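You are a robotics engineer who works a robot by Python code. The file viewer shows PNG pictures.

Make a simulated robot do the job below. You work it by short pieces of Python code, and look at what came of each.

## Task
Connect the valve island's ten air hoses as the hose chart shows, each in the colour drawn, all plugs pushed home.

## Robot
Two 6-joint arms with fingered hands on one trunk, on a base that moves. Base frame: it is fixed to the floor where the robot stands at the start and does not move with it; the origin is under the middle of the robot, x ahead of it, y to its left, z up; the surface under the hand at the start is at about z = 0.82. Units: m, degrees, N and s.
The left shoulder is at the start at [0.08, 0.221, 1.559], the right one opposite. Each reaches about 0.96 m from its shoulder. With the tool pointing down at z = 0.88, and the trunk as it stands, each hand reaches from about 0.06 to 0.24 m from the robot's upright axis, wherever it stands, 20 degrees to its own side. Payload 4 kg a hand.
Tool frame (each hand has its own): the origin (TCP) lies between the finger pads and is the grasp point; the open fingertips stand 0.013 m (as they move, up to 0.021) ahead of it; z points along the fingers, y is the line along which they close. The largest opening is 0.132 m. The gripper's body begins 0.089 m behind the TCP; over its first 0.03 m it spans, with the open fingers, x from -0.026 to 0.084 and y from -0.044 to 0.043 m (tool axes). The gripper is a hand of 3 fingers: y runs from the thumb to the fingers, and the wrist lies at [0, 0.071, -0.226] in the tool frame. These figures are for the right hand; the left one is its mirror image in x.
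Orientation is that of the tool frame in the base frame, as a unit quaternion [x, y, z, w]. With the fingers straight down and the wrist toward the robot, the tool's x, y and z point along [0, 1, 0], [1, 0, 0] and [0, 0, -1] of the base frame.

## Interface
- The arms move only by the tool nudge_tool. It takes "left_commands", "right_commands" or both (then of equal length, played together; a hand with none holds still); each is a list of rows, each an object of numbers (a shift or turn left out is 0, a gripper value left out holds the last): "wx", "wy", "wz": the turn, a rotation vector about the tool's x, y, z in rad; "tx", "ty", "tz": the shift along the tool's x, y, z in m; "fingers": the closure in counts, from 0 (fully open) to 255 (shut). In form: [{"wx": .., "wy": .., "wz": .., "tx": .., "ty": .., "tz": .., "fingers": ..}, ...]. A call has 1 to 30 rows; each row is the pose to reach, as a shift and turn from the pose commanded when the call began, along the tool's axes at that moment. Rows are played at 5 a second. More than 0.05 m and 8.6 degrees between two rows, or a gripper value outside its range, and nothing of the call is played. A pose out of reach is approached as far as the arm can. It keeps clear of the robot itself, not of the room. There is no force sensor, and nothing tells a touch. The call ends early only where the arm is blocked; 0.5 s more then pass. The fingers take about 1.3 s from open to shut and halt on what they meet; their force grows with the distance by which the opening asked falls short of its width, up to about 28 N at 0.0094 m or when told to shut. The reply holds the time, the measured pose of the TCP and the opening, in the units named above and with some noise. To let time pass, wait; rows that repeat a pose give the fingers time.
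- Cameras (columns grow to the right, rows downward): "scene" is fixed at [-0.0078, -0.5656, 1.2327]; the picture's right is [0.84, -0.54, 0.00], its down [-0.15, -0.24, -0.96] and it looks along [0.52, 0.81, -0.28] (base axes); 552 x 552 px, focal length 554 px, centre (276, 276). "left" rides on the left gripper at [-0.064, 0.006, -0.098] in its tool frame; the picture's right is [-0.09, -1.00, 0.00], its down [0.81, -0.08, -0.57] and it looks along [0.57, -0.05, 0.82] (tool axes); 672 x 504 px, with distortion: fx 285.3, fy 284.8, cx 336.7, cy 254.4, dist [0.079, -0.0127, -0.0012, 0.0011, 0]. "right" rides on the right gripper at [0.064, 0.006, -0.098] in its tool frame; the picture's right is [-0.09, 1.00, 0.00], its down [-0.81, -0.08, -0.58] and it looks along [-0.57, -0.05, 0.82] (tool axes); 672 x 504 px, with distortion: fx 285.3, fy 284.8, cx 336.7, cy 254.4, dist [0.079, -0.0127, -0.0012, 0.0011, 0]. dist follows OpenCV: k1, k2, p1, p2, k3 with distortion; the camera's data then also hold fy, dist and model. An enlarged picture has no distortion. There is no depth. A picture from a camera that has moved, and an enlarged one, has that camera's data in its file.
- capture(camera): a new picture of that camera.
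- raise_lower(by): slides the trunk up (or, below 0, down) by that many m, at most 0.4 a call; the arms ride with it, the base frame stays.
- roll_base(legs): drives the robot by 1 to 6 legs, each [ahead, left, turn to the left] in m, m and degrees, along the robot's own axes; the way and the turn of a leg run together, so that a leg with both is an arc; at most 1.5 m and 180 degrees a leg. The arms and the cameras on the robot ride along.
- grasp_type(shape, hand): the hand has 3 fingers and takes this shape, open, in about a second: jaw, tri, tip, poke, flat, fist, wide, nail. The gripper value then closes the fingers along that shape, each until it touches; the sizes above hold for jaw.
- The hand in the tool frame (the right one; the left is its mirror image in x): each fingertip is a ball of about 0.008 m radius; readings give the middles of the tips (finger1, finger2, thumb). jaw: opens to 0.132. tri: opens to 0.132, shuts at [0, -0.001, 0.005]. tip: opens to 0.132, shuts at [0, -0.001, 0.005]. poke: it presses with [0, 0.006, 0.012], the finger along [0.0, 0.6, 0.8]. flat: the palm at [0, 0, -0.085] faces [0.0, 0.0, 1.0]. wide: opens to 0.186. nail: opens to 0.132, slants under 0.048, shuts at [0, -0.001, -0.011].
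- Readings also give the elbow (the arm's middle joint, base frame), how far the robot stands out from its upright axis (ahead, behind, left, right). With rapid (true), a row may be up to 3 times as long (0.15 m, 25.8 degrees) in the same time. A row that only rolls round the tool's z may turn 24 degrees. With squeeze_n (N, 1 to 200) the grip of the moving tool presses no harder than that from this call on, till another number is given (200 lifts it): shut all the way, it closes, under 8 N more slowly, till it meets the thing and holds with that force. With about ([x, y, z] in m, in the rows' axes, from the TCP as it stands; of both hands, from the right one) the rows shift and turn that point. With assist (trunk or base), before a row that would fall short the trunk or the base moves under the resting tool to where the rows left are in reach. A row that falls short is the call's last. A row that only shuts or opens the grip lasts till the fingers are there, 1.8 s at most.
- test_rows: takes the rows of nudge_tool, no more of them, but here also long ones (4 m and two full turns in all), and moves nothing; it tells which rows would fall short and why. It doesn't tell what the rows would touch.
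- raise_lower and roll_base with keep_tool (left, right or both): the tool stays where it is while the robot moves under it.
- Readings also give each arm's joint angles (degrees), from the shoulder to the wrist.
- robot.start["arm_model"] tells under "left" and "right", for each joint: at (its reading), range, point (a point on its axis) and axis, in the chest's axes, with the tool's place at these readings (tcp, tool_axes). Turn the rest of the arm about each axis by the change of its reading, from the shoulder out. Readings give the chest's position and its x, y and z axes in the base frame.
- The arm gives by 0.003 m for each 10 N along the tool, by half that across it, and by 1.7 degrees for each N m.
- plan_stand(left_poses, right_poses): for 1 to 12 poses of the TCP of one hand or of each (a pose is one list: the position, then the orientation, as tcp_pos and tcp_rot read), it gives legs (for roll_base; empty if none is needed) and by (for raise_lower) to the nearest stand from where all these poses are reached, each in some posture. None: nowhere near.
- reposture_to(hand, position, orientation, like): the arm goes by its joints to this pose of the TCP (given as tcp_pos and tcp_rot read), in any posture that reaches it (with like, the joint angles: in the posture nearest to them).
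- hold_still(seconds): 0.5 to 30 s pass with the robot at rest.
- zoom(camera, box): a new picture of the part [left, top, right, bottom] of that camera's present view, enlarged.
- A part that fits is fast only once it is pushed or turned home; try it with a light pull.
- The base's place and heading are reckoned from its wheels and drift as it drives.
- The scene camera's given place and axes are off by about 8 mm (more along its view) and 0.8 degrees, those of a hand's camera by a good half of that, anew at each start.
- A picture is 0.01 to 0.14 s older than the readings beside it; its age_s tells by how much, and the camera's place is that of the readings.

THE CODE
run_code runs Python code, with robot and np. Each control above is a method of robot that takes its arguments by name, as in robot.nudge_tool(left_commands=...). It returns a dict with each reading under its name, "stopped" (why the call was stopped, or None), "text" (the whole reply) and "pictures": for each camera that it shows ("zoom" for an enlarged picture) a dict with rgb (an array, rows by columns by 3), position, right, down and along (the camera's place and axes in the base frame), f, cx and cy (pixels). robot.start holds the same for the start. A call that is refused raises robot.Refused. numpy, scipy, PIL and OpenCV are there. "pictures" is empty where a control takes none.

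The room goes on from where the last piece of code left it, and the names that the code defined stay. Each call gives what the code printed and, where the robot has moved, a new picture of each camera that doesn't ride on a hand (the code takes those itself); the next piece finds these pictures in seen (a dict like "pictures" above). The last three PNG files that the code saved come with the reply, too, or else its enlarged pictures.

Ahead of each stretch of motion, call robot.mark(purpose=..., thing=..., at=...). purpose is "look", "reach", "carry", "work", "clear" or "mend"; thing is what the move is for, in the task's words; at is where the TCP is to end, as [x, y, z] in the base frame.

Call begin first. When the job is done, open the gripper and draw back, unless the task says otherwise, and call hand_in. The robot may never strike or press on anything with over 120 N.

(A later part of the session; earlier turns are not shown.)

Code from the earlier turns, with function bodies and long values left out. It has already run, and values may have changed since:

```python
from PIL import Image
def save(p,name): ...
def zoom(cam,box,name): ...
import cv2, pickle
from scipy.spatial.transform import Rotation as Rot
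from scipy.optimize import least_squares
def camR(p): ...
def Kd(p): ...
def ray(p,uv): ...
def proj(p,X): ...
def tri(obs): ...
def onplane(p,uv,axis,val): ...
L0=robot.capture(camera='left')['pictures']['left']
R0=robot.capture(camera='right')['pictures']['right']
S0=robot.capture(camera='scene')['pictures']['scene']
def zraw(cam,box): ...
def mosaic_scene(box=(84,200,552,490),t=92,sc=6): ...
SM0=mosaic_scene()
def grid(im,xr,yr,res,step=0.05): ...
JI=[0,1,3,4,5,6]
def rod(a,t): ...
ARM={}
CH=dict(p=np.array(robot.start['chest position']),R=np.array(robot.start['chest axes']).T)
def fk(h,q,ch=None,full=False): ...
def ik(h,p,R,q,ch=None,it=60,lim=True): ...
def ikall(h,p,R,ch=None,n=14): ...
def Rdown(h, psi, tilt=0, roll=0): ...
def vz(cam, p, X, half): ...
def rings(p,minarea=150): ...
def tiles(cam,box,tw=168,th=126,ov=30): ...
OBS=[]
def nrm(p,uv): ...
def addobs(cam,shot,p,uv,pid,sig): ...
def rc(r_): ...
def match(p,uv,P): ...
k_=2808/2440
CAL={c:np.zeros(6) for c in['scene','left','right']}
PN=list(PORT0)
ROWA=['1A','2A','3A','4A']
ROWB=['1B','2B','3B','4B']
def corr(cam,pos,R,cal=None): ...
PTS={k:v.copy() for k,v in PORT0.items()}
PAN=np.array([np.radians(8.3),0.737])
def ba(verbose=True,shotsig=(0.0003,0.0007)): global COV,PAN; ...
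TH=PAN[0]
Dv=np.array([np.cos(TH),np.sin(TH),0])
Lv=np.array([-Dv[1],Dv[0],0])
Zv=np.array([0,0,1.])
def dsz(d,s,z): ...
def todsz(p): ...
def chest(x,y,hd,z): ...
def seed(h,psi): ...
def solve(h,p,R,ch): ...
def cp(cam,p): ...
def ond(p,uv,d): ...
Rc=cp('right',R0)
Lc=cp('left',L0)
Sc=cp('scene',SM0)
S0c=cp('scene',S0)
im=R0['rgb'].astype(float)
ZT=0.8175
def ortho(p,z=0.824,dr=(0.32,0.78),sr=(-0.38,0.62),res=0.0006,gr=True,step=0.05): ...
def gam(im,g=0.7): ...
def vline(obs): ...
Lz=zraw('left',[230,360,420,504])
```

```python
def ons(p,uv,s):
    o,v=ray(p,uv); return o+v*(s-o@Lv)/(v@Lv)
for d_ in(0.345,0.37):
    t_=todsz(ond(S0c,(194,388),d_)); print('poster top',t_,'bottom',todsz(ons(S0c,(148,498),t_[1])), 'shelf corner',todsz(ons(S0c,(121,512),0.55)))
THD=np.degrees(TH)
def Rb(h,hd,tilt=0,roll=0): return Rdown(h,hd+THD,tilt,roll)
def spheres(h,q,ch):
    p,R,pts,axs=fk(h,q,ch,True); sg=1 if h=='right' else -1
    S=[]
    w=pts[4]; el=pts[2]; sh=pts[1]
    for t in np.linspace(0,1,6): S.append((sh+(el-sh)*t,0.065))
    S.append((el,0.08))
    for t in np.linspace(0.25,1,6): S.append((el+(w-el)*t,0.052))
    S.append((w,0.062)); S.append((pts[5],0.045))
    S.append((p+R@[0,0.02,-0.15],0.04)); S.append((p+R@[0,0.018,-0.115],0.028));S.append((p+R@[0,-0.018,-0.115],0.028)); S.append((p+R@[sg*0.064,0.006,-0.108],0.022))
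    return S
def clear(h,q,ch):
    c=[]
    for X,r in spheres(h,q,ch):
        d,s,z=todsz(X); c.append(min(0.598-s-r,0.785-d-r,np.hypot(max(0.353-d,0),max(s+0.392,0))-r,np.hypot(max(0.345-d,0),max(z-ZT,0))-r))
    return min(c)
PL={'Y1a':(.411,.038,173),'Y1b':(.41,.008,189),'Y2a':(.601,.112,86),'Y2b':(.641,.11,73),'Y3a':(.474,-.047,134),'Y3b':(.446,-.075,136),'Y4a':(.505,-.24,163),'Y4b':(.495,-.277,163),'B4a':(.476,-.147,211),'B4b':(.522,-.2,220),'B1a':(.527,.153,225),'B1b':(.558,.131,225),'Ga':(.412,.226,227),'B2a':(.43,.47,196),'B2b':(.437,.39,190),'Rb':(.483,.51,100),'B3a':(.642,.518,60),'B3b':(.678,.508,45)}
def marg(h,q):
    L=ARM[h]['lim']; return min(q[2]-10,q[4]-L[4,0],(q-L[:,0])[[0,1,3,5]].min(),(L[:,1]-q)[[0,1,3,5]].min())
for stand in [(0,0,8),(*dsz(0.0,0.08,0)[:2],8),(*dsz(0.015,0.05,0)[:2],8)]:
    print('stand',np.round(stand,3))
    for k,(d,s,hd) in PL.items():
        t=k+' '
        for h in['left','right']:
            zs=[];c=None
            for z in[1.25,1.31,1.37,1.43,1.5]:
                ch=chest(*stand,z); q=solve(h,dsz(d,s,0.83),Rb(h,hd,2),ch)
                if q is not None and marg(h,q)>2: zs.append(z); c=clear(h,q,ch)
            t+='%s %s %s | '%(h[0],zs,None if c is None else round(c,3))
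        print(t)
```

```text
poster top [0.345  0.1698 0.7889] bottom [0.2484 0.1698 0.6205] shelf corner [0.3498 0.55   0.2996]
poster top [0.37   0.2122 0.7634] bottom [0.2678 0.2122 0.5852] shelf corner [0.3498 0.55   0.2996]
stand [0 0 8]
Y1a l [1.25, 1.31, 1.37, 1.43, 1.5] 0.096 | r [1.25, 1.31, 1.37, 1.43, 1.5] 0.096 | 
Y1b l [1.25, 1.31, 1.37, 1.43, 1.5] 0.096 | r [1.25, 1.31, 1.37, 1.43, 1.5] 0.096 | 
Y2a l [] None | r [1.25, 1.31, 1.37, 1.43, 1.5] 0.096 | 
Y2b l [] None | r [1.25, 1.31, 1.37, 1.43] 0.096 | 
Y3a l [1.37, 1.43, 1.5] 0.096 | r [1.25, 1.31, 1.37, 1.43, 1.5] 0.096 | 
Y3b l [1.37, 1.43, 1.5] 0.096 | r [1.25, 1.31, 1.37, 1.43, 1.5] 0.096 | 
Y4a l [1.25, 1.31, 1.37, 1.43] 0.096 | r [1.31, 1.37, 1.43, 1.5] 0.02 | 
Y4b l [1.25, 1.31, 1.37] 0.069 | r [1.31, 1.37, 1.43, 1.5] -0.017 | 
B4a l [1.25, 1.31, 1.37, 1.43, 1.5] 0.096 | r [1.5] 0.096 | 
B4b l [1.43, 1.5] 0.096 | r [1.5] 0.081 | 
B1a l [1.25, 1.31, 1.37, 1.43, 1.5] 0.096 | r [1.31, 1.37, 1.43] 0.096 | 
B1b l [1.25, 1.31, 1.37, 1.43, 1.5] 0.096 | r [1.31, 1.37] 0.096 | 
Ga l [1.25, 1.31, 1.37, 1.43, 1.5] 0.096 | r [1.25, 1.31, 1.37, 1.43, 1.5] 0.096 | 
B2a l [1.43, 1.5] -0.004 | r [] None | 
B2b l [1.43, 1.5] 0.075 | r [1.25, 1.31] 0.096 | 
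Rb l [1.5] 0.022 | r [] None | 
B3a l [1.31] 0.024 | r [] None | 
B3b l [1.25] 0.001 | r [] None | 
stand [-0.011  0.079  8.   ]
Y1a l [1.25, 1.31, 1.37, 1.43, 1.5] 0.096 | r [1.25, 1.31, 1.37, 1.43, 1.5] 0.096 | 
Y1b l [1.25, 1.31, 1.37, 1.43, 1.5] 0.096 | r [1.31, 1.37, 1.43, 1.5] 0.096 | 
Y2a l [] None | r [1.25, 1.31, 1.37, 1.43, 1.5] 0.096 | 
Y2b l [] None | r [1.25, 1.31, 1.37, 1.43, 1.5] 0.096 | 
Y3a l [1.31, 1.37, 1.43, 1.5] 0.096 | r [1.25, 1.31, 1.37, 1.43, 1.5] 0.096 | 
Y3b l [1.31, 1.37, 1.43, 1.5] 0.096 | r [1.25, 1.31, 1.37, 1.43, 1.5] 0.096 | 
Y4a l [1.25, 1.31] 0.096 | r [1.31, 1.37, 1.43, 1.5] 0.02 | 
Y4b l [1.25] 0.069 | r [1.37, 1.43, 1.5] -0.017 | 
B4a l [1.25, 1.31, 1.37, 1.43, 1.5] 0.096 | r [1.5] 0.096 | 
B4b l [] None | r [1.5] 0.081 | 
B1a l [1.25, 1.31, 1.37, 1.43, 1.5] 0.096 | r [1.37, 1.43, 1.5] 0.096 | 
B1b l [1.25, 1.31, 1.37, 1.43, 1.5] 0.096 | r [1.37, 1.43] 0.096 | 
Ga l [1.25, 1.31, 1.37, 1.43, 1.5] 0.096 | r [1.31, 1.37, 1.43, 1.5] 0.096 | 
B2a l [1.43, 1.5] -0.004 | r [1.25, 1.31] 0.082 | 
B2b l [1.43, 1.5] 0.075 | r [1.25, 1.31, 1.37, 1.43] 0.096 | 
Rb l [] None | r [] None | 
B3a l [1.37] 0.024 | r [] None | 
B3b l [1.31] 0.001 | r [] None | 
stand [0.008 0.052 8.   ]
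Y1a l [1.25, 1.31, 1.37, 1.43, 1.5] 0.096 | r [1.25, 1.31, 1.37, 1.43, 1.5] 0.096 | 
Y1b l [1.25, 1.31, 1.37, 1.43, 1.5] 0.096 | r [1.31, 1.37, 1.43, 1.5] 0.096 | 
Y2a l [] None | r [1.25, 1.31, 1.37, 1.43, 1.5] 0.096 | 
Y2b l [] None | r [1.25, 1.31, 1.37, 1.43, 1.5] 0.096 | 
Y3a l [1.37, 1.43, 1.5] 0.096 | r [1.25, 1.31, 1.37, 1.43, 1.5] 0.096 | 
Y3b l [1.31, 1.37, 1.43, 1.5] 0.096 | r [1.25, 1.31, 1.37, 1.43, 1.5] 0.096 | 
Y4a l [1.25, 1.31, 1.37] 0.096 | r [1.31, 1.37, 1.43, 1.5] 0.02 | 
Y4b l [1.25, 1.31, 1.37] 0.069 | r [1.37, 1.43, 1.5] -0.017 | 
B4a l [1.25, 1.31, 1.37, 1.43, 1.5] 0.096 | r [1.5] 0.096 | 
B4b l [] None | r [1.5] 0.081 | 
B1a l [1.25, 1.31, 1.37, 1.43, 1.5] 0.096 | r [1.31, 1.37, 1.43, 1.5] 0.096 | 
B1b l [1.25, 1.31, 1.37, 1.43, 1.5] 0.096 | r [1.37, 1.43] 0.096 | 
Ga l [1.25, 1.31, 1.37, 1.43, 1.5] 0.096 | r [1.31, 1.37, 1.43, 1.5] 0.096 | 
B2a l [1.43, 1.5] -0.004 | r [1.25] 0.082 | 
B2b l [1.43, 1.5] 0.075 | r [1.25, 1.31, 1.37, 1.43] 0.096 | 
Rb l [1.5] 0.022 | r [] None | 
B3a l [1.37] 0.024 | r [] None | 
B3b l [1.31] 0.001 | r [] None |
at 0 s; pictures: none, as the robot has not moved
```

```python
st=(*dsz(0.01,0.10,0)[:2],8)
for z in[1.3,1.36,1.42]:
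  ch=chest(*st,z); print('z',z)
  for h,ks in(('left',['SUP','STOP_OUT','GUIDE_OUT','1B','2B','3B','4B','1A']),('right',['2B','3B','4B','3A','M','FLAP_OUT','PUSH_OUT','PUSH_IN','GAUGE'])):
    for roll in[0,12,24]:
        t='%s roll %d: '%(h,roll)
        for k in ks:
            rr=roll*(1 if h=='right' else -1)
            q=solve(h,PTS[k]-0.02*Dv,Rb(h,0,2,rr),ch); q2=solve(h,PTS[k]-0.05*Dv+0.06*Zv,Rb(h,0,2,rr),ch)
            t+='%s(%s,%s) '%(k,'-' if q is None else int(q[2]),'-' if q2 is None else int(q2[4]))
        print(t)
print(Rb('right',0,0,12)@[0,0.071,-0.226],Lv)
```

```text
z 1.3
left roll 0: SUP(63,-105) STOP_OUT(62,-109) GUIDE_OUT(59,-113) 1B(47,-) 2B(39,-) 3B(26,-) 4B(-,-) 1A(53,-) 
left roll 12: SUP(61,-108) STOP_OUT(63,-111) GUIDE_OUT(62,-114) 1B(55,-) 2B(50,-) 3B(43,-) 4B(33,-) 1A(60,-) 
left roll 24: SUP(57,-110) STOP_OUT(61,-111) GUIDE_OUT(63,-114) 1B(59,-) 2B(56,-) 3B(51,-) 4B(45,-114) 1A(64,-) 
right roll 0: 2B(-,-) 3B(27,-) 4B(39,-) 3A(38,-) M(50,-) FLAP_OUT(56,-114) PUSH_OUT(61,-111) PUSH_IN(66,-) GAUGE(64,-108) 
right roll 12: 2B(34,-) 3B(43,-) 4B(50,-) 3A(50,-) M(58,-) FLAP_OUT(61,-) PUSH_OUT(63,-112) PUSH_IN(68,-) GAUGE(63,-110) 
right roll 24: 2B(45,-114) 3B(51,-) 4B(56,-) 3A(57,-) M(62,-) FLAP_OUT(63,-) PUSH_OUT(62,-113) PUSH_IN(67,-) GAUGE(60,-112) 
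z 1.36
left roll 0: SUP(55,-99) STOP_OUT(53,-103) GUIDE_OUT(50,-107) 1B(33,-110) 2B(12,-110) 3B(-,-110) 4B(-,-107) 1A(45,-) 
left roll 12: SUP(54,-101) STOP_OUT(54,-104) GUIDE_OUT(54,-107) 1B(45,-110) 2B(38,-110) 3B(28,-109) 4B(-,-108) 1A(53,-) 
left roll 24: SUP(48,-102) STOP_OUT(52,-104) GUIDE_OUT(55,-107) 1B(50,-108) 2B(46,-108) 3B(40,-107) 4B(31,-106) 1A(57,-114) 
right roll 0: 2B(-,-107) 3B(-,-110) 4B(16,-110) 3A(22,-) M(40,-113) FLAP_OUT(47,-108) PUSH_OUT(52,-105) PUSH_IN(59,-110) GAUGE(56,-102) 
right roll 12: 2B(-,-108) 3B(28,-109) 4B(39,-110) 3A(41,-) M(49,-113) FLAP_OUT(52,-108) PUSH_OUT(55,-105) PUSH_IN(62,-111) GAUGE(56,-103) 
right roll 24: 2B(32,-106) 3B(41,-107) 4B(46,-108) 3A(50,-114) M(54,-111) FLAP_OUT(54,-107) PUSH_OUT(54,-105) PUSH_IN(61,-111) GAUGE(52,-104) 
z 1.42
left roll 0: SUP(43,-93) STOP_OUT(39,-96) GUIDE_OUT(34,-100) 1B(-,-103) 2B(-,-102) 3B(-,-100) 4B(-,-) 1A(29,-109) 
left roll 12: SUP(42,-94) STOP_OUT(41,-96) GUIDE_OUT(41,-99) 1B(25,-102) 2B(-,-101) 3B(-,-100) 4B(-,-98) 1A(42,-108) 
left roll 24: SUP(34,-94) STOP_OUT(38,-95) GUIDE_OUT(42,-98) 1B(35,-100) 2B(28,-99) 3B(-,-98) 4B(-,-97) 1A(48,-107) 
right roll 0: 2B(-,-) 3B(-,-100) 4B(-,-102) 3A(-,-108) M(-,-106) FLAP_OUT(28,-101) PUSH_OUT(37,-98) PUSH_IN(50,-103) GAUGE(45,-95) 
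right roll 12: 2B(-,-98) 3B(-,-100) 4B(-,-101) 3A(23,-108) M(36,-105) FLAP_OUT(38,-100) PUSH_OUT(41,-97) PUSH_IN(52,-104) GAUGE(45,-96) 
right roll 24: 2B(-,-97) 3B(-,-98) 4B(28,-99) 3A(37,-106) M(42,-103) FLAP_OUT(41,-99) PUSH_OUT(40,-97) PUSH_IN(52,-104) GAUGE(40,-96) 
[-0.0031  0.0222  0.2358] [-0.1397  0.9902  0.    ]
at 0 s; pictures: none, as the robot has not moved
```

```python
LOG=[]; ST={}; CMD={}
def upd(r,show=True):
    ST.update({k:v for k,v in r.items() if k not in('pictures','text')}); LOG.append(dict(ST))
    if 'chest position' in r: CH['p']=np.array(r['chest position']); Rr=np.array(r['chest axes']).T; U,S,Vt=np.linalg.svd(Rr); CH['R']=U@Vt
    if r.get('stopped'): print('STOPPED:',r['stopped'])
    return r
def meas(h): return np.array(ST[h+'_tcp_pos']),Rot.from_quat(ST[h+'_tcp_rot']).as_matrix()
def qnow(h): return np.array(ST[h+'_joint angles'])[JI]
def htr(h,R,near=0):
    x=R[:,0]*(-1 if h=='right' else 1); hd=np.degrees(np.arctan2(x[1],x[0]))-THD
    tilt=np.degrees(np.arcsin(x[2])); R0_=Rb(h,hd,tilt,0); 
    roll=np.degrees(Rot.from_matrix(R@R0_.T).as_rotvec()@x)
    return np.array([(hd-near+180)%360-180+near,tilt,roll])
def Rb(h,hd,tilt=0,roll=0):
    psi=np.radians(hd+THD); d=np.array([np.cos(psi),np.sin(psi),0]); z=np.array([0,0,-1.]); x=-d if h=='right' else d
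    R=np.array([x,np.cross(z,x),z]).T; l=np.array([-d[1],d[0],0])
    return rod(l,-np.radians(tilt))@rod(d,np.radians(roll))@R
def status(hs=('left','right')):
    for h in hs:
        p,R=meas(h); print(h,'dsz',todsz(p),'htr',htr(h,R).round(1),'w',ST[h+'_gripper_width'],'q',qnow(h).round(0),'chest z',CH['p'][2],'t',ST['clock'])
upd(robot.start); status()
tgt=dsz(0.015,0.10,0); v=rod(Zv,-np.radians(4))@tgt
robot.mark(purpose='reach',thing='blue hose plug',at=[0.55,-0.12,0.9])
r=upd(robot.roll_base(legs=[[float(v[0]),float(v[1]),8.0]])); print(r['text']); status()
```

```text
left dsz [0.6303 0.1354 0.9872] htr [ 82.   -0.  -28.6] w 0.1323 q [   0.   15.   84.    0. -110.    0.] chest z 1.5576 t 0.0
right dsz [ 0.5978 -0.1369  0.9848] htr [-98.   -0.   -0.2] w 0.1322 q [ -16.   46.   32.   11. -116.   17.] chest z 1.5576 t 0.0
clock: 2.0
left_tcp_pos: [0.5701, 0.4006, 0.9883]
left_tcp_rot: [0.636, 0.731, 0.186, 0.163]
left_gripper_width: 0.1323
left_shape: jaw
left_fingertips: [[-0.012, 0.0742, 0.0052], [0.0124, 0.0734, 0.0048], [-0.0004, -0.0747, 0.0041]]
left_joint angles: [0.0, 14.8, 0.0, 84.2, 0.0, -110.2, 0.0]
left_elbow: [0.1793, 0.3455, 1.2057]
right_tcp_pos: [0.6137, 0.1316, 0.9853]
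right_tcp_rot: [0.656, 0.755, 0.0, -0.001]
right_gripper_width: 0.1322
right_shape: jaw
right_fingertips: [[0.012, 0.0739, 0.0051], [-0.0122, 0.0745, 0.0045], [-0.0002, -0.0748, 0.0039]]
right_joint angles: [-15.7, 46.0, 0.0, 31.3, 11.1, -115.8, 17.0]
right_elbow: [0.3844, 0.0108, 1.3273]
trunk travel left (down, up): [-0.811, 0.029]
robot x, y, heading: [-0.0006, 0.1, 7.8]
stands out: [0.744, 0.29, 0.292, 0.31]
chest position: [0.0039, 0.0995, 1.558]
chest axes: [[0.9902, 0.1395, -0.003], [-0.1395, 0.9902, 0.0005], [0.003, -0.0001, 1.0]]
left dsz [0.6205 0.317  0.9883] htr [ 89.9  -0.1 -28.6] w 0.1323 q [   0.   15.   84.    0. -110.    0.] chest z 1.558 t 2.0
right dsz [0.6261 0.0446 0.9853] htr [-90.   -0.1  -0.1] w 0.1322 q [ -16.   46.   31.   11. -116.   17.] chest z 1.558 t 2.0
at 2 s; pictures: scene
```

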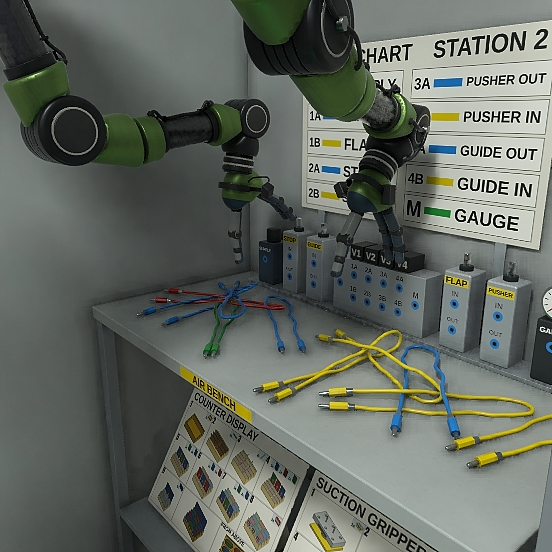

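```python
zoom('scene',[295,15,552,272],'a.png')
SHOT=0
for o in OBS: o['stand']=0 if o['cam']!='scene' else 1
def addobs(cam,shot,p,uv,pid,sig):
    OBS.append(dict(cam=cam,shot=shot,pos=np.array(p['position']),R=camR(p),n=nrm(p,uv),pid=pid,sig=sig,stand=1))
def vzbox(cam,u,v,half):
    W,H=(552,552) if cam=='scene' else (672,504); hw=int(half*W/H)
    x0=int(np.clip(round(u-hw),0,W-2*hw)); y0=int(np.clip(round(v-half),0,H-2*half)); return [x0,y0,x0+2*hw,y0+2*half]
def portshots(h,skip=(),p=None,tol=0.012):
    global SHOT; SHOT+=1
    p=p or robot.capture(camera=h)['pictures'][h]; pc=cp(h,p); done=set(skip); got=[]
    for k in PN:
        if k in done: continue
        Xc=(PTS[k]-pc['position'])@camR(pc)
        if Xc[2]<0.03 or np.hypot(*Xc[:2])/Xc[2]>1.4: continue
        u,v=proj(pc,PTS[k])[0]
        if not(10<u<662 and 10<v<494): continue
        z=zraw(h,vzbox(h,u,v,60)); zc=cp(h,z)
        for r_ in rings(z):
            kk,dd=match(zc,rc(r_),{k2:PTS[k2] for k2 in PN})
            if kk in done or dd/z['f']*np.linalg.norm(PTS[kk]-pc['position'])>tol: continue
            addobs(h,SHOT,z,rc(r_),kk,0.0006); done.add(kk); got.append((kk,round(dd/z['f']*np.linalg.norm(PTS[kk]-pc['position'])*1000,1)))
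    print(h,'rings',got); return p
L1=portshots('left');R1=portshots('right'); save(L1,'b.png');save(R1,'c.png')
for h,p in(('left',L1),('right',R1)):
    t,R=meas(h); print(h,R.T@(p['position']-t),(R.T@camR(p)).T.round(4).tolist())
z=zraw('scene',[380,260,472,352])
for r_ in rings(z):
    k,d=match(cp('scene',z),rc(r_),{k2:PTS[k2] for k2 in PN}); print(k,d)
    if k=='M': addobs('scene',0,z,rc(r_),k,0.0002)
```

```text
left rings [('SUP', np.float64(1.8)), ('STOP_IN', np.float64(2.4)), ('STOP_OUT', np.float64(2.6)), ('GUIDE_IN', np.float64(3.6)), ('GUIDE_OUT', np.float64(3.5))]
right rings [('3B', np.float64(2.0)), ('3A', np.float64(2.3)), ('M', np.float64(2.1)), ('4A', np.float64(2.1)), ('4B', np.float64(1.9)), ('GAUGE', np.float64(4.1)), ('PUSH_IN', np.float64(3.4)), ('PUSH_OUT', np.float64(3.2)), ('FLAP_IN', np.float64(2.7)), ('FLAP_OUT', np.float64(2.6))]
left [-0.065   0.0056 -0.0979] [[-0.0933, -0.9956, -0.0008], [0.8139, -0.0758, -0.5761], [0.5735, -0.0544, 0.8174]]
right [ 0.0655  0.0045 -0.099 ] [[-0.0926, 0.9957, -0.0007], [-0.8139, -0.076, -0.576], [-0.5736, -0.0528, 0.8175]]
FLAP_OUT 0.07696438243396589
4B 0.043873250749951506
3B 0.9044975313549494
M 0.33391546231662383
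FLAP_IN 0.030875230070839657
4A 0.0759827538791566
3A 0.09089798540337929
at 2 s; pictures: a.png, b.png, c.png
```

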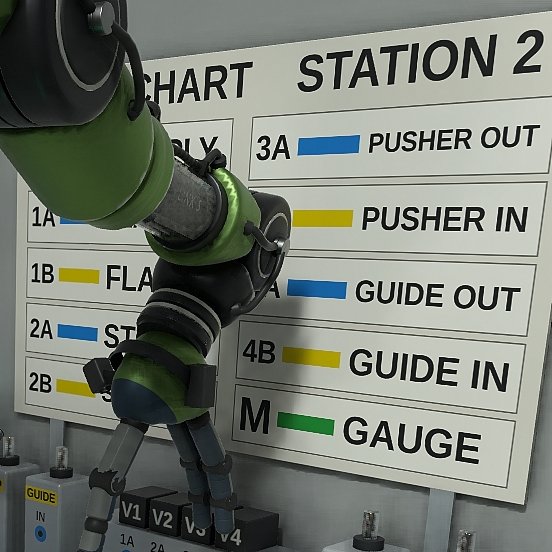

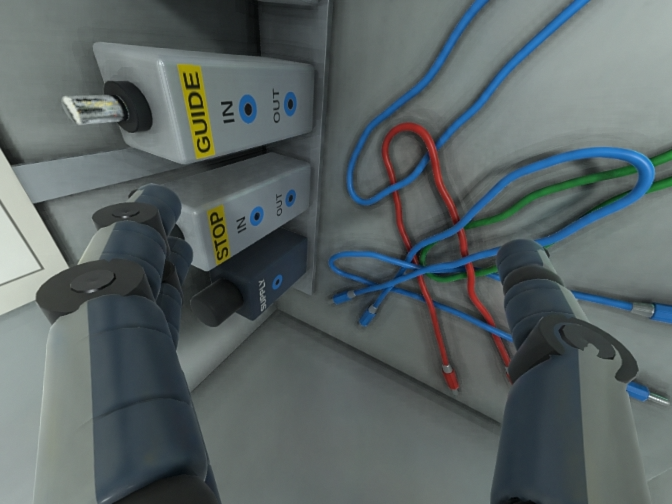

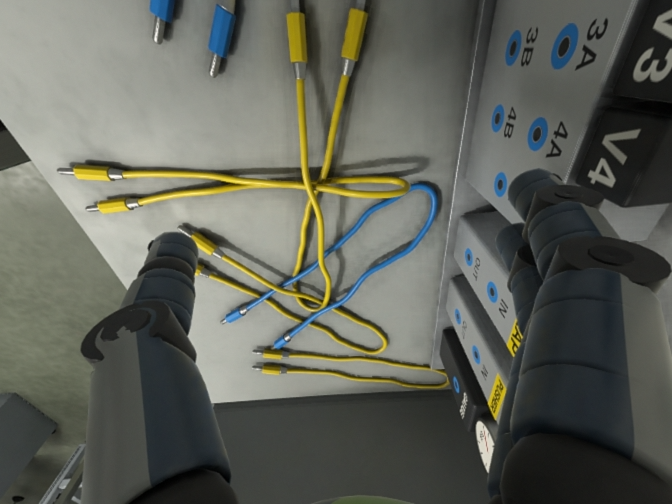

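```python
from scipy.interpolate import PchipInterpolator
STAND0=np.zeros(3)
def ba(verbose=False,shotsig=(0.0004,0.0008)):
    global PAN,STAND0,SHOTD
    for o in OBS:
        if o['pid'] not in PTS:
            A=np.zeros((3,3));b=np.zeros(3)
            for o2 in OBS:
                if o2['pid']==o['pid']:
                    pos,R=corr(o2['cam'],o2['pos'],o2['R']); v=R@np.r_[o2['n'],1];v/=np.linalg.norm(v);M=np.eye(3)-np.outer(v,v);A+=M;b+=M@pos
            PTS[o['pid']]=np.linalg.solve(A,b)
    ks=list(PTS); ki={k:i for i,k in enumerate(ks)}; cams=['scene','left','right']
    shots=sorted(set((o['cam'],o['shot']) for o in OBS if o['cam']!='scene')); si={s:i for i,s in enumerate(shots)}
    ci=np.array([cams.index(o['cam']) for o in OBS]); pi=np.array([ki[o['pid']] for o in OBS]); sh=np.array([si.get((o['cam'],o['shot']),len(shots)) for o in OBS])
    pos=np.array([o['pos'] for o in OBS]);Rr=np.array([o['R'] for o in OBS]);n=np.array([o['n'] for o in OBS]);sg=np.array([o['sig'] for o in OBS]); s0=np.array([o['stand']==0 for o in OBS])
    def un(x): return x[:18].reshape(3,6),x[18:20],x[20:23],x[23:23+3*len(ks)].reshape(-1,3),x[23+3*len(ks):].reshape(-1,6)
    def f(x,raw=False):
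        c,pan,st,X,S=un(x); S2=np.vstack([S,np.zeros(6)]); cc=c[ci]+S2[sh]
        XX=X[pi].copy(); XX[s0]=XX[s0]@rod(Zv,st[2]).T+[st[0],st[1],0]
        Xc=np.einsum('nji,nj->ni',Rr,XX-pos)-cc[:,:3]
        Xc=Rot.from_rotvec(cc[:,3:]).inv().apply(Xc)
        e=(Xc[:,:2]/Xc[:,2:]-n)/sg[:,None]
        if raw: return e
        r=[e.ravel(),(c[0]/[.005,.005,.008,.008,.008,.008]),(c[1:]/[.003,.003,.004,.005,.005,.005]).ravel(),(S/np.repeat(shotsig,3)).ravel(),st/[.003,.003,.005]]
        d=np.array([np.cos(pan[0]),np.sin(pan[0]),0]);g=lambda k:X[ki[k]]
        r.append([(g(k)@d-pan[1])/0.0001 for k in PN])
        for row in(ROWA,ROWB): r.append([(g(k)[2]-g(row[0])[2])/0.0001 for k in row[1:]])
        for a_,b_ in list(zip(ROWA,ROWB))+[(u+'_IN',u+'_OUT') for u in['STOP','GUIDE','FLAP','PUSH']]: r.append((g(a_)-g(b_))[:2]/0.0001)
        for u in['STOP','GUIDE','PUSH']: r.append([(g(u+'_IN')[2]-g('FLAP_IN')[2])/0.0001,(g(u+'_OUT')[2]-g('FLAP_OUT')[2])/0.0001])
        r.append([(g(k)[2]-g('P')[2])/0.0002 for k in['M','GAUGE','SUP']])
        r.append([(g(k)[2]-g('Y3b_t')[2])/0.0015 for k in ks if k[-2:]=='_t']); r.append([(g('Y3b_t')[2]-0.827)/0.005])
        return np.concatenate([np.ravel(v) for v in r])
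    x0=np.r_[np.concatenate([CAL[c] for c in cams]),PAN,STAND0,np.concatenate([PTS[k] for k in ks]),np.zeros(6*len(shots))]
    s=least_squares(f,x0,x_scale=1e-3,loss='soft_l1',f_scale=2.0,max_nfev=25)
    c,PAN,STAND0,X,S=un(s.x); sd=np.sqrt(np.diag(np.linalg.inv(s.jac.T@s.jac))); SHOTD=dict(zip(shots,S))
    for i,cn in enumerate(cams): CAL[cn]=c[i].copy(); print(cn,(c[i,:3]*1000).round(1),np.degrees(c[i,3:]).round(2),'+-',(sd[6*i:6*i+3]*1000).round(1),np.degrees(sd[6*i+3:6*i+6]).round(2))
    for k in ks: PTS[k]=X[ki[k]].copy()
    e=f(s.x,True); print('panel',np.degrees(PAN[0]).round(2),PAN[1].round(4),'rms',np.sqrt((e**2).mean()).round(2),'max',np.abs(e).max().round(1),OBS[int(np.abs(e).max(1).argmax())]['pid'],'shots rms',(S.std(0)*1000).round(2),'stand',STAND0)
    for k in (ks if verbose else ['SUP','2B','GAUGE','Y3b_t']): print(k,todsz(PTS[k]),(sd[23+3*ki[k]:26+3*ki[k]]*1000).round(1))
ba()
VMAX=0.044;WMAX=8.0
def path(h,wps,v=VMAX,w=WMAX,ease=True):
    # wps: [d,s,z,heading,tilt,roll,fingers]; smooth rows through them from the commanded pose
    W=np.array([CMD[h]]+[list(x) for x in wps],float)
    def RR(x): return Rb(h,*x[3:6])
    u=[0]
    for a_,b_ in zip(W[:-1],W[1:]): u.append(u[-1]+max(np.linalg.norm(a_[:3]-b_[:3])/v,np.linalg.norm(a_[3:6]-b_[3:6])/w,abs(a_[6]-b_[6])/60,0.6))
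    f=PchipInterpolator(u,W); uu=np.linspace(0,u[-1],600); X=f(uu)
    c=np.maximum.reduce([np.linalg.norm(np.diff(X[:,:3],axis=0),axis=1)/v,np.linalg.norm(np.diff(X[:,3:6],axis=0),axis=1)/w,np.abs(np.diff(X[:,6]))/60])+1e-9
    c=np.r_[0,np.cumsum(c)]; T=c[-1]
    if ease and T>2:
        n=int(np.ceil(T-1.4))+3; st=np.ones(n); st[0]=0.45; st[-1]=0.3; st[-2]=0.65
    else: n=max(1,int(np.ceil(T))); st=np.ones(n)
    t=np.cumsum(st)/st.sum()*T
    return f(np.interp(t,c,uu))
def pose(h,x): return dsz(*x[:3]),Rb(h,*x[3:6])
def check(h,X,ch=None,q=None,pr=True):
    q=qnow(h) if q is None else q; ms=[];cs=[];bad=[];Q=[]
    for i,x in enumerate(X):
        q,e=ik(h,*pose(h,x),q,ch); Q.append(q)
        if e>5e-4: bad.append(i)
        ms.append(marg(h,q)); cs.append(clear(h,q,ch or CH))
    Q=np.array(Q)
    if pr: print(h,len(X),'rows; unreachable',bad,'margin %.0f@%d'%(min(ms),np.argmin(ms)),'clear %.3f@%d'%(min(cs),np.argmin(cs)),'q end',Q[-1].round(0),'max dq',np.abs(np.diff(Q,axis=0)).max().round(0) if len(Q)>1 else 0)
    return bad,Q
def rows(h,X,base=None):
    p0,R0_=pose(h,CMD[h] if base is None else base); out=[]
    for x in X:
        p,R=pose(h,x); t=R0_.T@(p-p0); w=Rot.from_matrix(R0_.T@R).as_rotvec()
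        out.append(dict(tx=float(t[0]),ty=float(t[1]),tz=float(t[2]),wx=float(w[0]),wy=float(w[1]),wz=float(w[2]),fingers=float(np.clip(x[6],0,255))))
    return out
def play(P,**kw):
    n=max(len(X) for X in P.values()); P={h:np.vstack([X]+[X[-1:]]*(n-len(X))) for h,X in P.items()}
    k=int(np.ceil(n/30)); cuts=np.linspace(0,n,k+1).round().astype(int)
    for a_,b_ in zip(cuts[:-1],cuts[1:]):
        r=upd(robot.nudge_tool(**{h+'_commands':rows(h,X[a_:b_]) for h,X in P.items()},**kw))
        for h,X in P.items(): CMD[h]=X[b_-1].copy()
        if r.get('stopped'): print(r['text']); raise RuntimeError('stopped')
    return r
MOUNT={'left':(np.array([-0.064,0.006,-0.098]),np.array([[-0.0933,-0.9956,0],[0.8141,-0.0763,-0.5757],[0.5732,-0.0537,0.8177]]).T),'right':(np.array([0.064,0.006,-0.098]),np.array([[-0.0933,0.9956,0],[-0.8141,-0.0763,-0.5757],[-0.5732,-0.0537,0.8177]]).T)}
def toolfrom(h,p):
    R=camR(p)@MOUNT[h][1].T; U,S,Vt=np.linalg.svd(R); R=U@Vt; return np.array(p['position'])-R@MOUNT[h][0],R
for h,p in(('left',L1),('right',R1)):
    t,R=toolfrom(h,p); CMD[h]=np.r_[todsz(t),htr(h,R),0]; print(h,CMD[h],todsz(fk(h,qnow(h))[0]))
for h,p in(('left',L0),('right',R0)): print(h,toolfrom(h,p)[0],robot.start[h+'_tcp_pos'])
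```

```text
scene [2.7 3.2 4.5] [-0.05 -0.75 -0.25] +- [3.7 2.7 7.1] [0.09 0.19 0.11]
left [-1.7 -0.  -0. ] [ 0.08  0.38 -0.05] +- [2.3 2.3 2.3] [0.11 0.17 0.16]
right [-2.2  0.7 -2.3] [ 0.29 -0.37  0.58] +- [2.3 2.2 2.2] [0.09 0.15 0.18]
panel 8.19 0.7344 rms 0.4 max 2.3 Y2a_j shots rms [0.41 0.32 0.52 0.25 0.39 0.41] stand [-0.0007  0.0019 -0.0021]
SUP [0.7331 0.4627 0.8882] [2.8 3.6 2.5]
2B [0.734  0.1353 0.8642] [2.6 2.4 2.6]
GAUGE [ 0.735  -0.2302  0.8882] [2.9 3.4 2.5]
Y3b_t [ 0.4202 -0.0497  0.8243] [2.4 2.7 2.7]
left [  0.62     0.3161   0.988   89.9089  -0.0791 -28.5896   0.    ] [0.6159 0.3186 0.9899]
right [  0.6247   0.0461   0.9863 -89.9602  -0.063   -0.0397   0.    ] [0.6204 0.0449 0.9872]
left [0.6077 0.2215 0.9871] [0.6052, 0.2221, 0.9872]
right [ 0.6097 -0.0514  0.9857] [0.6111, -0.052, 0.9848]
at 2 s; pictures: none, as the robot has not moved
```

```python
from scipy.ndimage import map_coordinates, gaussian_filter
from scipy.spatial import ConvexHull
DIM=dict(lp=0.0162,lb=0.027,lf=0.0103,rp=0.0031,rb=0.0068,rf0=0.0052,rf1=0.0037)
ANG=np.linspace(0,2*np.pi,24,endpoint=False)
def circ(a,r): return np.stack([np.full(24,-a),r*np.cos(ANG),r*np.sin(ANG)],1)
def parts(D=None):
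    D=D or DIM
    return dict(pin=np.vstack([circ(0,D['rp']*0.45),circ(0.0008,D['rp']*0.75),circ(0.0022,D['rp']),circ(D['lp'],D['rp'])]),body=np.vstack([circ(D['lp'],D['rb']),circ(D['lp']+D['lb'],D['rb'])]),fer=np.vstack([circ(D['lp']+D['lb'],D['rf0']),circ(D['lp']+D['lb']+D['lf'],D['rf1'])]))
def pR(hd,pt):
    a_=np.radians(hd+THD);b_=np.radians(pt); x=np.array([np.cos(a_)*np.cos(b_),np.sin(a_)*np.cos(b_),np.sin(b_)]); y=np.array([-np.sin(a_),np.cos(a_),0]); return np.array([x,y,np.cross(x,y)]).T
def pw(x,P): return dsz(*x[:3])+P@pR(x[3],x[4]).T   # x: tip d,s,z, heading, pitch
def pax(x,a): return todsz(pw(x,np.array([[-a,0,0]]))[0])
def colscore(im,col):
    f=im.astype('f4')+4; r,g,b=f[...,0],f[...,1],f[...,2]; m=f.max(-1)
    if col=='Y': return np.clip((np.minimum(r,g)-b)/m/0.75,0,1)
    if col=='B': return np.clip(((b-r)/m-0.35)/0.4,0,1)
    if col=='R': return np.clip((r-np.maximum(g,b))/m/0.65,0,1)
    if col=='G': return np.clip((g-np.maximum(r,b))/m/0.45,0,1)
def samples(p,x,name,D=None,step=5):
    P=parts(D); uv={k:proj(p,pw(x,v)) for k,v in P.items()}; H={k:ConvexHull(v).vertices for k,v in uv.items()}
    out=[]; U=uv[name]; hv=H[name]; cen=U[hv].mean(0); acc=0
    for i,j in zip(hv,np.roll(hv,-1)):
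        L=np.linalg.norm(U[j]-U[i]); 
        if L<1e-6: continue
        n=np.array([U[j,1]-U[i,1],U[i,0]-U[j,0]])/L
        while acc<L:
            t=acc/L; q=U[i]+(U[j]-U[i])*t; acc+=step
            if any(cv2.pointPolygonTest(uv[k][H[k]].astype('f4'),(float(q[0]),float(q[1])),True)>-2.5 for k in P if k!=name): continue
            out.append((i,j,t,q,n))
        acc-=L
    return out
def fitplug(views,x0,col,prior=(0.01,0.01,0.003,20,6),usepin=True,fitdim=False,rng=(0.004,0.002,0.001,0.0006),extra=None):
    x=np.array(x0,float); x0=x.copy(); D=dict(DIM); dk=['lp','lb','rp','rb'] if fitdim else []
    SC=[gaussian_filter(colscore(p['rgb'],col),0.8) for p in views]; GI=[gaussian_filter(p['rgb'].astype('f4'),(1,1,0)) for p in views]
    for it,rg in enumerate(rng):
        M=[]
        for p,sc,gi in zip(views,SC,GI):
            mm=np.linalg.norm(pw(x,np.array([[-0.025,0,0]]))[0]-p['position'])/p['f']; N=max(3,int(rg/mm)); ts=np.arange(-N-2,N+2.1,0.5); Hh,Ww=sc.shape
            for name in(['body','pin'] if usepin and it>0 else ['body']):
                for i,j,t,q,n in samples(p,x,name,D,step=max(3,0.0012/mm)):
                    if not(3<q[0]<Ww-3 and 3<q[1]<Hh-3): continue
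                    c=(q+ts[:,None]*n-0.5).T[::-1]
                    if name=='body':
                        v=map_coordinates(sc,c,order=1,mode='nearest'); g=v[:-8]-v[8:]; thr=0.3
                    else:
                        v=np.stack([map_coordinates(gi[...,k],c,order=1,mode='nearest') for k in range(3)],1); g=np.linalg.norm(v[:-8]-v[8:],axis=1)/100; g=np.minimum(g,0.3+0.1*g); thr=0.1
                    tt=ts[4:-4]; k=int((g*np.exp(-0.5*(tt/N/0.9)**2)).argmax())
                    if g[k]<thr: continue
                    sl=slice(max(k-4,0),k+5); w_=np.clip(g[sl]-0.6*g[k],0,None)
                    M.append((p,name,i,j,t,q+n*(tt[sl]@w_/w_.sum()),n,mm))
        G={}
        for m in M: G.setdefault((id(m[0]),m[1]),[]).append(m)
        G=[(ms[0][0],ms[0][1],*[np.array([m[k] for m in ms]) for k in range(2,8)]) for ms in G.values()]
        def f(y,raw=False):
            DD=dict(D); DD.update(zip(dk,y[5:])); P=parts(DD); r=[]
            for p,name,i,j,t,q,n,mm in G:
                U=proj(p,pw(y,P[name])); r.append(((U[i]+(U[j]-U[i])*t[:,None]-q)*n).sum(1)*mm/max(0.00025,rg/5))
            if raw: return r
            return np.concatenate(r+[(y[:5]-x0)/prior]+([extra(y)] if extra else []))
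        s=least_squares(f,np.r_[x,[D[k] for k in dk]],x_scale=np.r_[1e-3,1e-3,1e-3,1,1,[1e-3]*len(dk)],loss='cauchy'); x=s.x[:5]; D.update(zip(dk,s.x[5:]))
    info=[(g[1],len(r),int((np.abs(r)<1.3).sum())) for g,r in zip(G,f(s.x,True))]
    return x,(D if fitdim else info)
def overlay(p,x,size=420,half=0.04,marks=(),cen=None,g=0.8):
    c3=pw(x,np.array([[-0.026,0,0]]))[0] if cen is None else cen
    c=proj(p,c3)[0]; hp=half*p['f']/((c3-p['position'])@p['along']); k=size/(2*hp)
    A=np.array([[k,0,size/2-k*(c[0]-0.5)-0.5],[0,k,size/2-k*(c[1]-0.5)-0.5]])
    im=gam(cv2.warpAffine(p['rgb'],A,(size,size),flags=cv2.INTER_CUBIC),g)
    T=lambda U:(U-c)*k+size/2-0.5
    if x is not None:
      for name,P in parts().items():
        U=T(proj(p,pw(x,P))); cv2.polylines(im,[(U[ConvexHull(U).vertices]*16).astype(np.int32)],True,(255,0,255),1,cv2.LINE_AA,4)
    for m in marks: cv2.drawMarker(im,tuple(T(proj(p,m))[0].round().astype(int).tolist()),(255,60,0),0,9,1)
    return im
def cz(cam,X,half=56,p=None):
    p=p or robot.capture(camera=cam)['pictures'][cam]; u,v=proj(cp(cam,p),X)[0]; return cp(cam,zraw(cam,vzbox(cam,u,v,half)))
def show(ims,name='a.png',n=4):
    ims=list(ims); 
    if len(ims)>n: ims+= [np.zeros_like(ims[0])]*(-len(ims)%n)
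    Image.fromarray(np.vstack([np.hstack(ims[i:i+n]) for i in range(0,len(ims),n)])).save(name)
Sc=cp('scene',SM0); ims=[]
for k,x0 in dict(Y1a=(.374,.043,.824,173,0),Y3b=(.42,-.05,.824,136,0),Y2a=(.603,.148,.822,86,-8),B4b=(.495,-.227,.822,221,-10)).items():
    zr=cz('right',dsz(*pax(x0,0.027)),half=60,p=R1); zs=cz('scene',dsz(*pax(x0,0.027)),half=46,p=S0)
    x,D=fitplug([zs,zr],x0,k[0],fitdim=True); print(k,x,{a:round(b*1000,2) for a,b in D.items()})
    ims+=[overlay(zs,x,360),overlay(zr,x,360)]
show(ims)
```

```text
Y1a [  0.3747   0.045    0.8252 170.9071   2.5254] {'lp': np.float64(16.5), 'lb': np.float64(25.09), 'lf': 10.3, 'rp': np.float64(3.07), 'rb': np.float64(6.3), 'rf0': 5.2, 'rf1': 3.7}
Y3b [  0.4216  -0.0506   0.8238 137.4149   0.1692] {'lp': np.float64(14.89), 'lb': np.float64(25.17), 'lf': 10.3, 'rp': np.float64(-0.03), 'rb': np.float64(6.76), 'rf0': 5.2, 'rf1': 3.7}
Y2a [  0.6032   0.1473   0.8208  85.9581 -10.9649] {'lp': np.float64(16.1), 'lb': np.float64(25.24), 'lf': 10.3, 'rp': np.float64(3.0), 'rb': np.float64(6.26), 'rf0': 5.2, 'rf1': 3.7}
B4b [  0.5015  -0.2247   0.8226 226.7616 -12.741 ] {'lp': np.float64(9.36), 'lb': np.float64(23.34), 'lf': 10.3, 'rp': np.float64(-4.83), 'rb': np.float64(5.86), 'rf0': 5.2, 'rf1': 3.7}
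at 2 s; pictures: a.png
```

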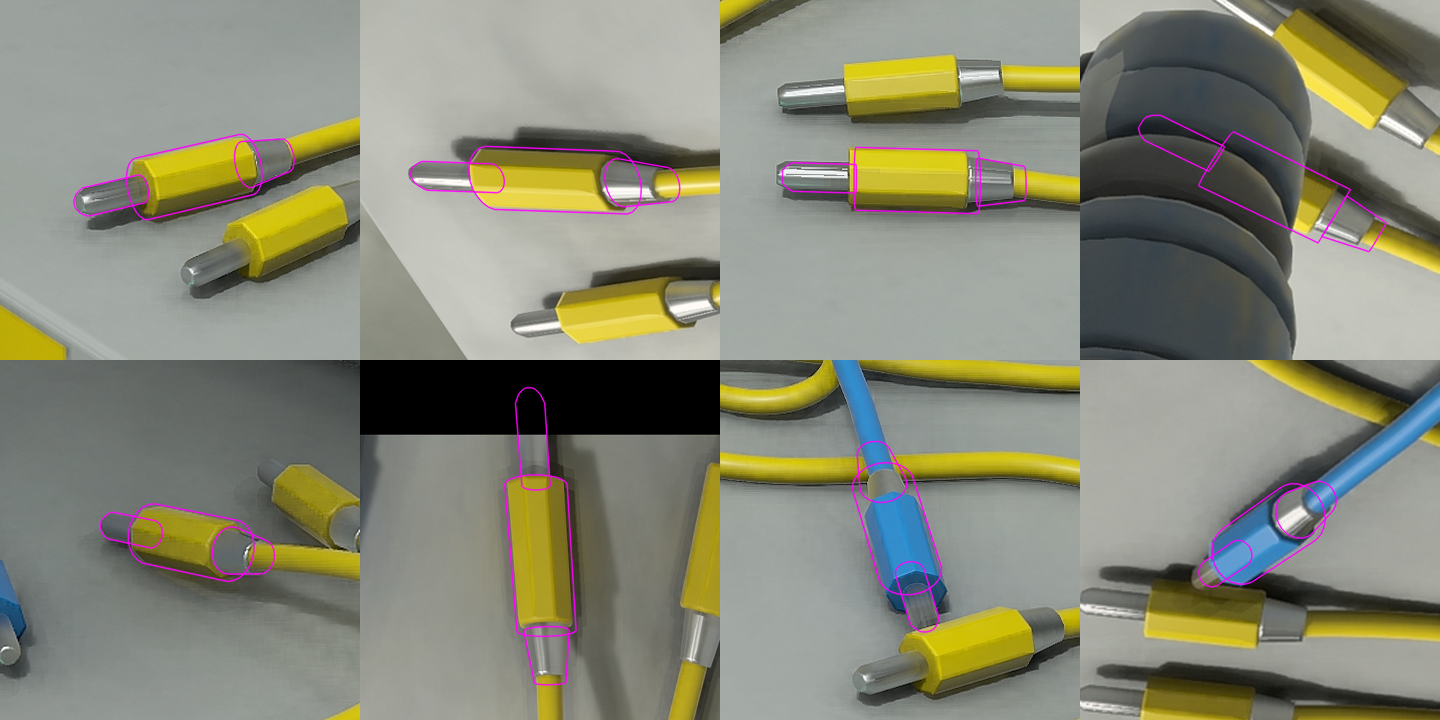

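```python
DIM.update(lp=0.0162,lb=0.0252,rp=0.00305,rb=0.0063)
x0=(.495,-.227,.822,221,-10)
zr=cz('right',dsz(*pax(x0,0.027)),half=60,p=R1); zs=cz('scene',dsz(*pax(x0,0.027)),half=46,p=S0)
xp,info=fitplug([zs,zr],x0,'B',usepin=False); print(xp,info); show([overlay(zs,xp,360),overlay(zr,xp,360)])
g=pax(xp,0.0377); print(g)
wr=[[g[0]+0.02,g[1]+0.04,0.95,xp[3]-360+8,0,0,150],[g[0],g[1],0.885,xp[3]-360,-4,0,200]]
wl=[[0.54,0.30,1.02,135,0,-15,100],[0.48,0.30,1.12,175,0,0,200]]
XR=path('right',wr);XL=path('left',wl); check('right',XR);check('left',XL)
print(robot.test_rows(right_commands=rows('right',XR))['text']);print(robot.test_rows(left_commands=rows('left',XL))['text'])
```

```text
[  0.4984  -0.2278   0.8222 224.3191  -7.3929] [('body', 45, 26), ('body', 35, 15)]
[ 0.5251 -0.2017  0.8271]
right 9 rows; unreachable [0, 1, 2, 3, 4, 5, 6] margin 0@0 clear 0.034@0 q end [  17.   20.   58.   23. -111.   30.] max dq 13.0
left 13 rows; unreachable [2, 3, 4, 5, 6, 7, 8, 9, 10, 11, 12] margin 0@2 clear 0.152@0 q end [   8.    8.  115.   48. -115.  104.] max dq 9.0
right hand would fall short: row 1, 2, 3, 4, 5, 6, 7, 8, 9 (row 1: joint 5 at its end (1 is at the shoulder); short by 0.016 m and 3.0 degrees; another posture of the arm reaches the last pose; with assist the robot looks for a place from which the rows are in reach)
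right fingertips at the last pose, as now bent (base frame): [[0.613, -0.164, 0.882], [0.598, -0.182, 0.881], [0.488, -0.082, 0.882]]
left hand would fall short: row 3, 4, 5, 6, 7, 8, 9, 10, 11, 12, 13 (row 3: joint 5 at its end (1 is at the shoulder); short by 0.006 m and 3.0 degrees; no clear posture reaches the last pose from here; it does with the base 0.0 m ahead and 0.1 to the left; it does with the tool turned by [11.0, -10.0, 0.0] degrees about the base axes; with assist the robot looks for a place from which the rows are in reach)
left fingertips at the last pose, as now bent (base frame): [[0.44, 0.441, 1.115], [0.416, 0.439, 1.115], [0.436, 0.291, 1.116]]
at 2 s; pictures: scene, a.png
```

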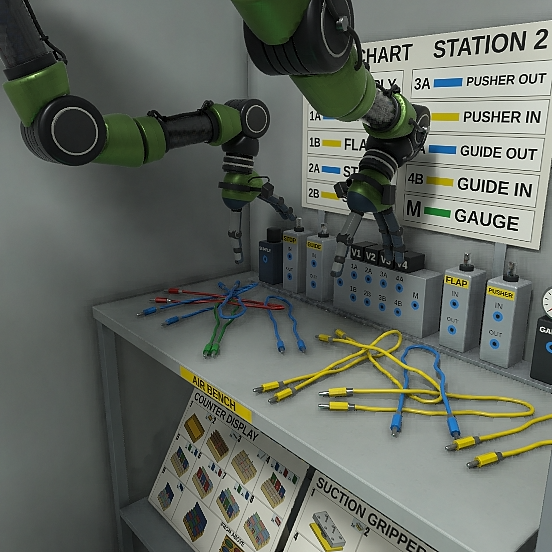

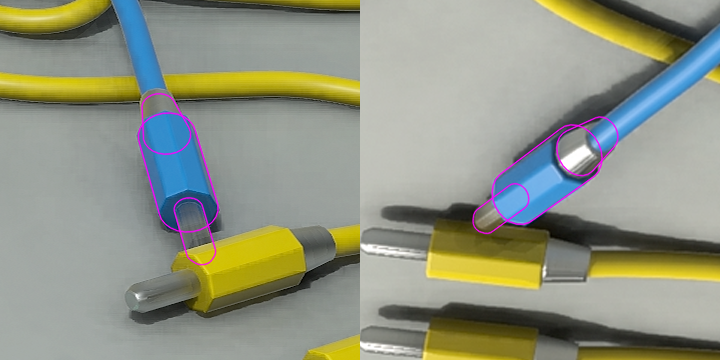

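```python
from scipy.ndimage import maximum_filter1d, gaussian_filter1d
for h in CMD: CMD[h]=np.r_[CMD[h][:7],0]
def pose(h,x): return dsz(*x[:3]),rod(Lv,-np.radians(x[7]))@Rb(h,*x[3:6])
def stepcost(h,X,v,w):
    Rs=Rot.from_matrix([pose(h,x)[1] for x in X]); da=np.degrees((Rs[:-1].inv()*Rs[1:]).magnitude())
    return np.maximum.reduce([np.linalg.norm(np.diff(X[:,:3],axis=0),axis=1)/v,da/w,np.abs(np.diff(X[:,6]))/60])+1e-9
def path(h,wps,v=VMAX,w=WMAX,ease=True,auto=True,q5=-111,start=None,ch=None,q=None,endlean=True):
    W=np.array([CMD[h] if start is None else start]+[(list(x)+[0])[:8] for x in wps],float)
    u=[0]
    for a_,b_ in zip(W[:-1],W[1:]): u.append(u[-1]+max(np.linalg.norm(a_[:3]-b_[:3])/v,np.linalg.norm(a_[[3,4,5,7]]-b_[[3,4,5,7]])/w,abs(a_[6]-b_[6])/60,0.6))
    N=int(max(30,u[-1]*5)); uu=np.linspace(0,u[-1],N); X=PchipInterpolator(u,W)(uu)
    if auto:
        q=qnow(h) if q is None else q; need=np.zeros(N)
        for i,x in enumerate(X):
            x=x.copy(); l0=x[7]; x[7]+=max(need[i-1]-2,0) if i else 0
            for k in range(25):
                qq,e=ik(h,*pose(h,x),q,ch,it=15,lim=False)
                if qq[4]>=q5-0.2 and e<1e-3: break
                x[7]+=np.clip(q5-qq[4],0.5,6) if e<1e-3 else 2
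                if x[7]>60: break
            q=qq; need[i]=x[7]-l0
        if need.max()>0:
            sl=6.0*u[-1]/N; env=np.max(need[None,:]-sl*np.abs(np.arange(N)[:,None]-np.arange(N)[None,:]),axis=1).clip(0)
            env=gaussian_filter1d(env,2,mode='nearest'); env=np.maximum(env,0)
            env=np.minimum(env,np.arange(N)*sl*3)
            if not endlean: env=np.minimum(env,np.arange(N)[::-1]*sl*3)
            X[:,7]+=env
    c=np.r_[0,np.cumsum(stepcost(h,X,v,w))]; T=c[-1]
    if ease and T>2:
        n=int(np.ceil(T-1.4))+3; st=np.ones(n); st[0]=0.45; st[-1]=0.3; st[-2]=0.65
    else: n=max(1,int(np.ceil(T))); st=np.ones(n)
    t=np.cumsum(st)/st.sum()*T
    return np.stack([np.interp(t,c,X[:,k]) for k in range(8)],1)
wl=[[0.54,0.31,1.0,135,0,-15,100],[0.50,0.33,1.0,175,0,0,200]]
XR=path('right',wr);XL=path('left',wl); check('right',XR);check('left',XL); print(XR.round(3));print(XL[-1])
print(robot.test_rows(right_commands=rows('right',XR))['text']);print(robot.test_rows(left_commands=rows('left',XL))['text'])
```

```text
right 11 rows; unreachable [0, 1, 2] margin 0@0 clear 0.042@0 q end [  18.   12.   70.   24. -106.   25.] max dq 18.0
left 13 rows; unreachable [] margin 4@4 clear 0.136@12 q end [  11.    6.   96.   41. -110.   86.] max dq 9.0
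[[   0.622    0.037    0.986  -91.533   -0.057   -0.037    5.054    2.919]
 [   0.615    0.018    0.986  -94.965   -0.045   -0.033   16.303    9.44 ]
 [   0.608   -0.001    0.985  -98.301   -0.035   -0.028   27.573   16.011]
 [   0.601   -0.02     0.984 -101.676   -0.026   -0.023   39.349   22.548]
 [   0.589   -0.054    0.98  -107.811   -0.013   -0.016   61.875   24.201]
 [   0.574   -0.092    0.973 -114.58    -0.005   -0.008   88.796   23.5  ]
 [   0.56    -0.128    0.963 -121.315   -0.001   -0.002  118.396   22.067]
 [   0.545   -0.163    0.949 -127.88    -0.018   -0.     151.087   19.314]
 [   0.533   -0.187    0.919 -132.561   -1.697    0.     178.493   14.39 ]
 [   0.528   -0.197    0.896 -134.74    -3.276    0.     193.194   11.688]
 [   0.525   -0.202    0.885 -135.681   -4.       0.     200.      10.787]]
[  0.5      0.33     1.     175.       0.       0.     200.       0.1444]
right hand would fall short: row 1, 2, 3, 4, 5, 6, 7, 8, 9, 10, 11 (row 1: joint 5 at its end (1 is at the shoulder); short by 0.009 m and 3.0 degrees; another posture of the arm reaches the last pose; with assist the robot looks for a place from which the rows are in reach)
right fingertips at the last pose, as now bent (base frame): [[0.613, -0.164, 0.894], [0.599, -0.182, 0.889], [0.489, -0.082, 0.873]]
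every row is in reach
left fingertips at the last pose, as now bent (base frame): [[0.456, 0.473, 0.995], [0.432, 0.472, 0.995], [0.452, 0.324, 0.996]]
at 2 s; pictures: scene
```

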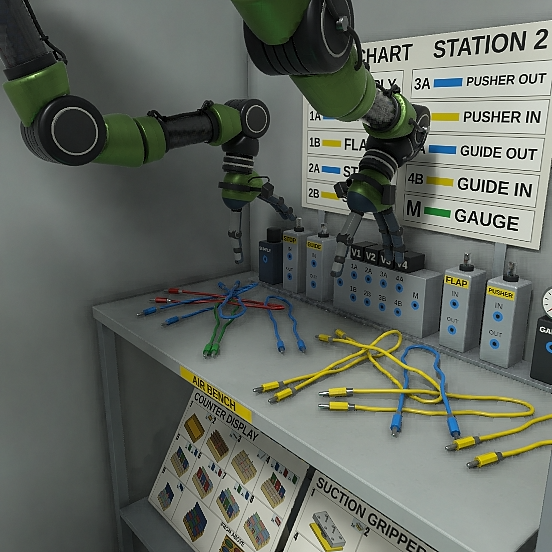

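```python
wr=[[0.618,0.04,0.965,-91,0,0,10,12],[0.56,-0.12,0.925,-120,0,0,130,17],[g[0],g[1],0.875,xp[3]-360,-4,0,200,3]]
XR=path('right',wr,auto=False); bad,Q=check('right',XR); print(Q[:,4].round(0))
print(robot.test_rows(right_commands=rows('right',XR))['text'])
```

```text
right 10 rows; unreachable [] margin 0@0 clear 0.042@0 q end [  17.   18.   59.   23. -108.   28.] max dq 15.0
[-115. -113. -112. -111. -110. -109. -108. -109. -109. -108.]
every row is in reach
right fingertips at the last pose, as now bent (base frame): [[0.613, -0.164, 0.875], [0.599, -0.182, 0.873], [0.488, -0.082, 0.87]]
at 2 s; pictures: scene
```

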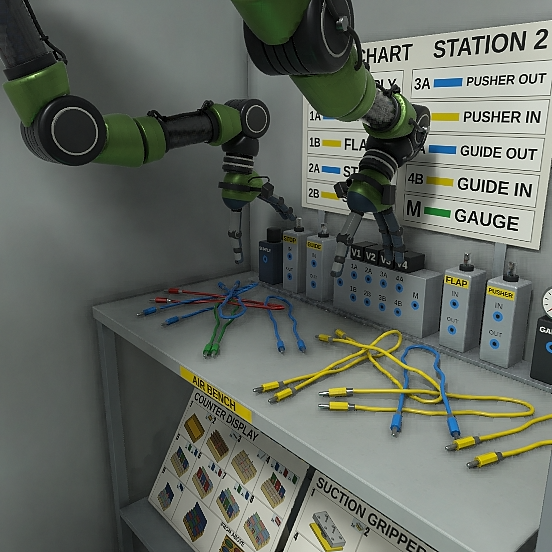

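```python
def mark(purpose,thing,x): robot.mark(purpose=purpose,thing=thing,at=[float(v) for v in dsz(*x[:3])])
mark('reach','blue hose plug',[g[0],g[1],0.83])
upd(robot.grasp_type(shape='nail',hand='right')); print(ST['right_fingertips'],ST['right_gripper_width'])
upd(robot.grasp_type(shape='tip',hand='left')); print(ST['left_fingertips'],ST['left_gripper_width'])
r=play({'right':XR,'left':XL}); status(); print(ST['right_fingertips'],ST['left_fingertips'])
R2=robot.capture(camera='right')['pictures']['right'];L2=robot.capture(camera='left')['pictures']['left']
for h,p in(('left',L2),('right',R2)):
    t,R=toolfrom(h,p); pc,Rc_=pose(h,CMD[h]); print(h,todsz(t-pc)*1000,np.degrees(Rot.from_matrix(R@Rc_.T).as_rotvec()))
save(R2,'a.png');save(L2,'b.png')
show([cz('scene',pose('right',CMD['right'])[0]+0.04*Zv,half=70,p=S0)['rgb'],cz('scene',pose('left',CMD['left'])[0]+0.04*Zv,half=50,p=S0)['rgb']],'c.png')
```

```text
[[0.012, 0.0739, 0.0051], [-0.0122, 0.0745, 0.0045], [-0.0002, -0.0748, 0.0039]] 0.1322
[[-0.012, 0.0742, 0.0052], [0.0124, 0.0734, 0.0048], [-0.0004, -0.0747, 0.0041]] 0.1323
left dsz [0.4995 0.3313 1.0006] htr [174.9  -0.   -0.1] w 0.0281 q [  12.    6.   97.   41. -110.   85.] chest z 1.5579 t 7.8
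right dsz [ 0.525  -0.2035  0.8774] htr [-135.4   -6.1    2. ] w 0.0296 q [  17.   18.   61.   23. -109.   28.] chest z 1.5579 t 7.8
[[0.0121, 0.0222, -0.0107], [-0.0112, 0.0223, -0.0107], [-0.0001, -0.0233, -0.0121]] [[-0.0117, 0.022, 0.0046], [0.0116, 0.0225, 0.0049], [-0.0006, -0.0232, 0.0042]]
left [-1.0815  2.2027  0.9688] [ 0.0562  0.126  -0.0721]
right [-0.3601 -0.8395  1.2444] [-0.0927  0.1968  0.1392]
at 8 s; pictures: scene, a.png, b.png, c.png
```

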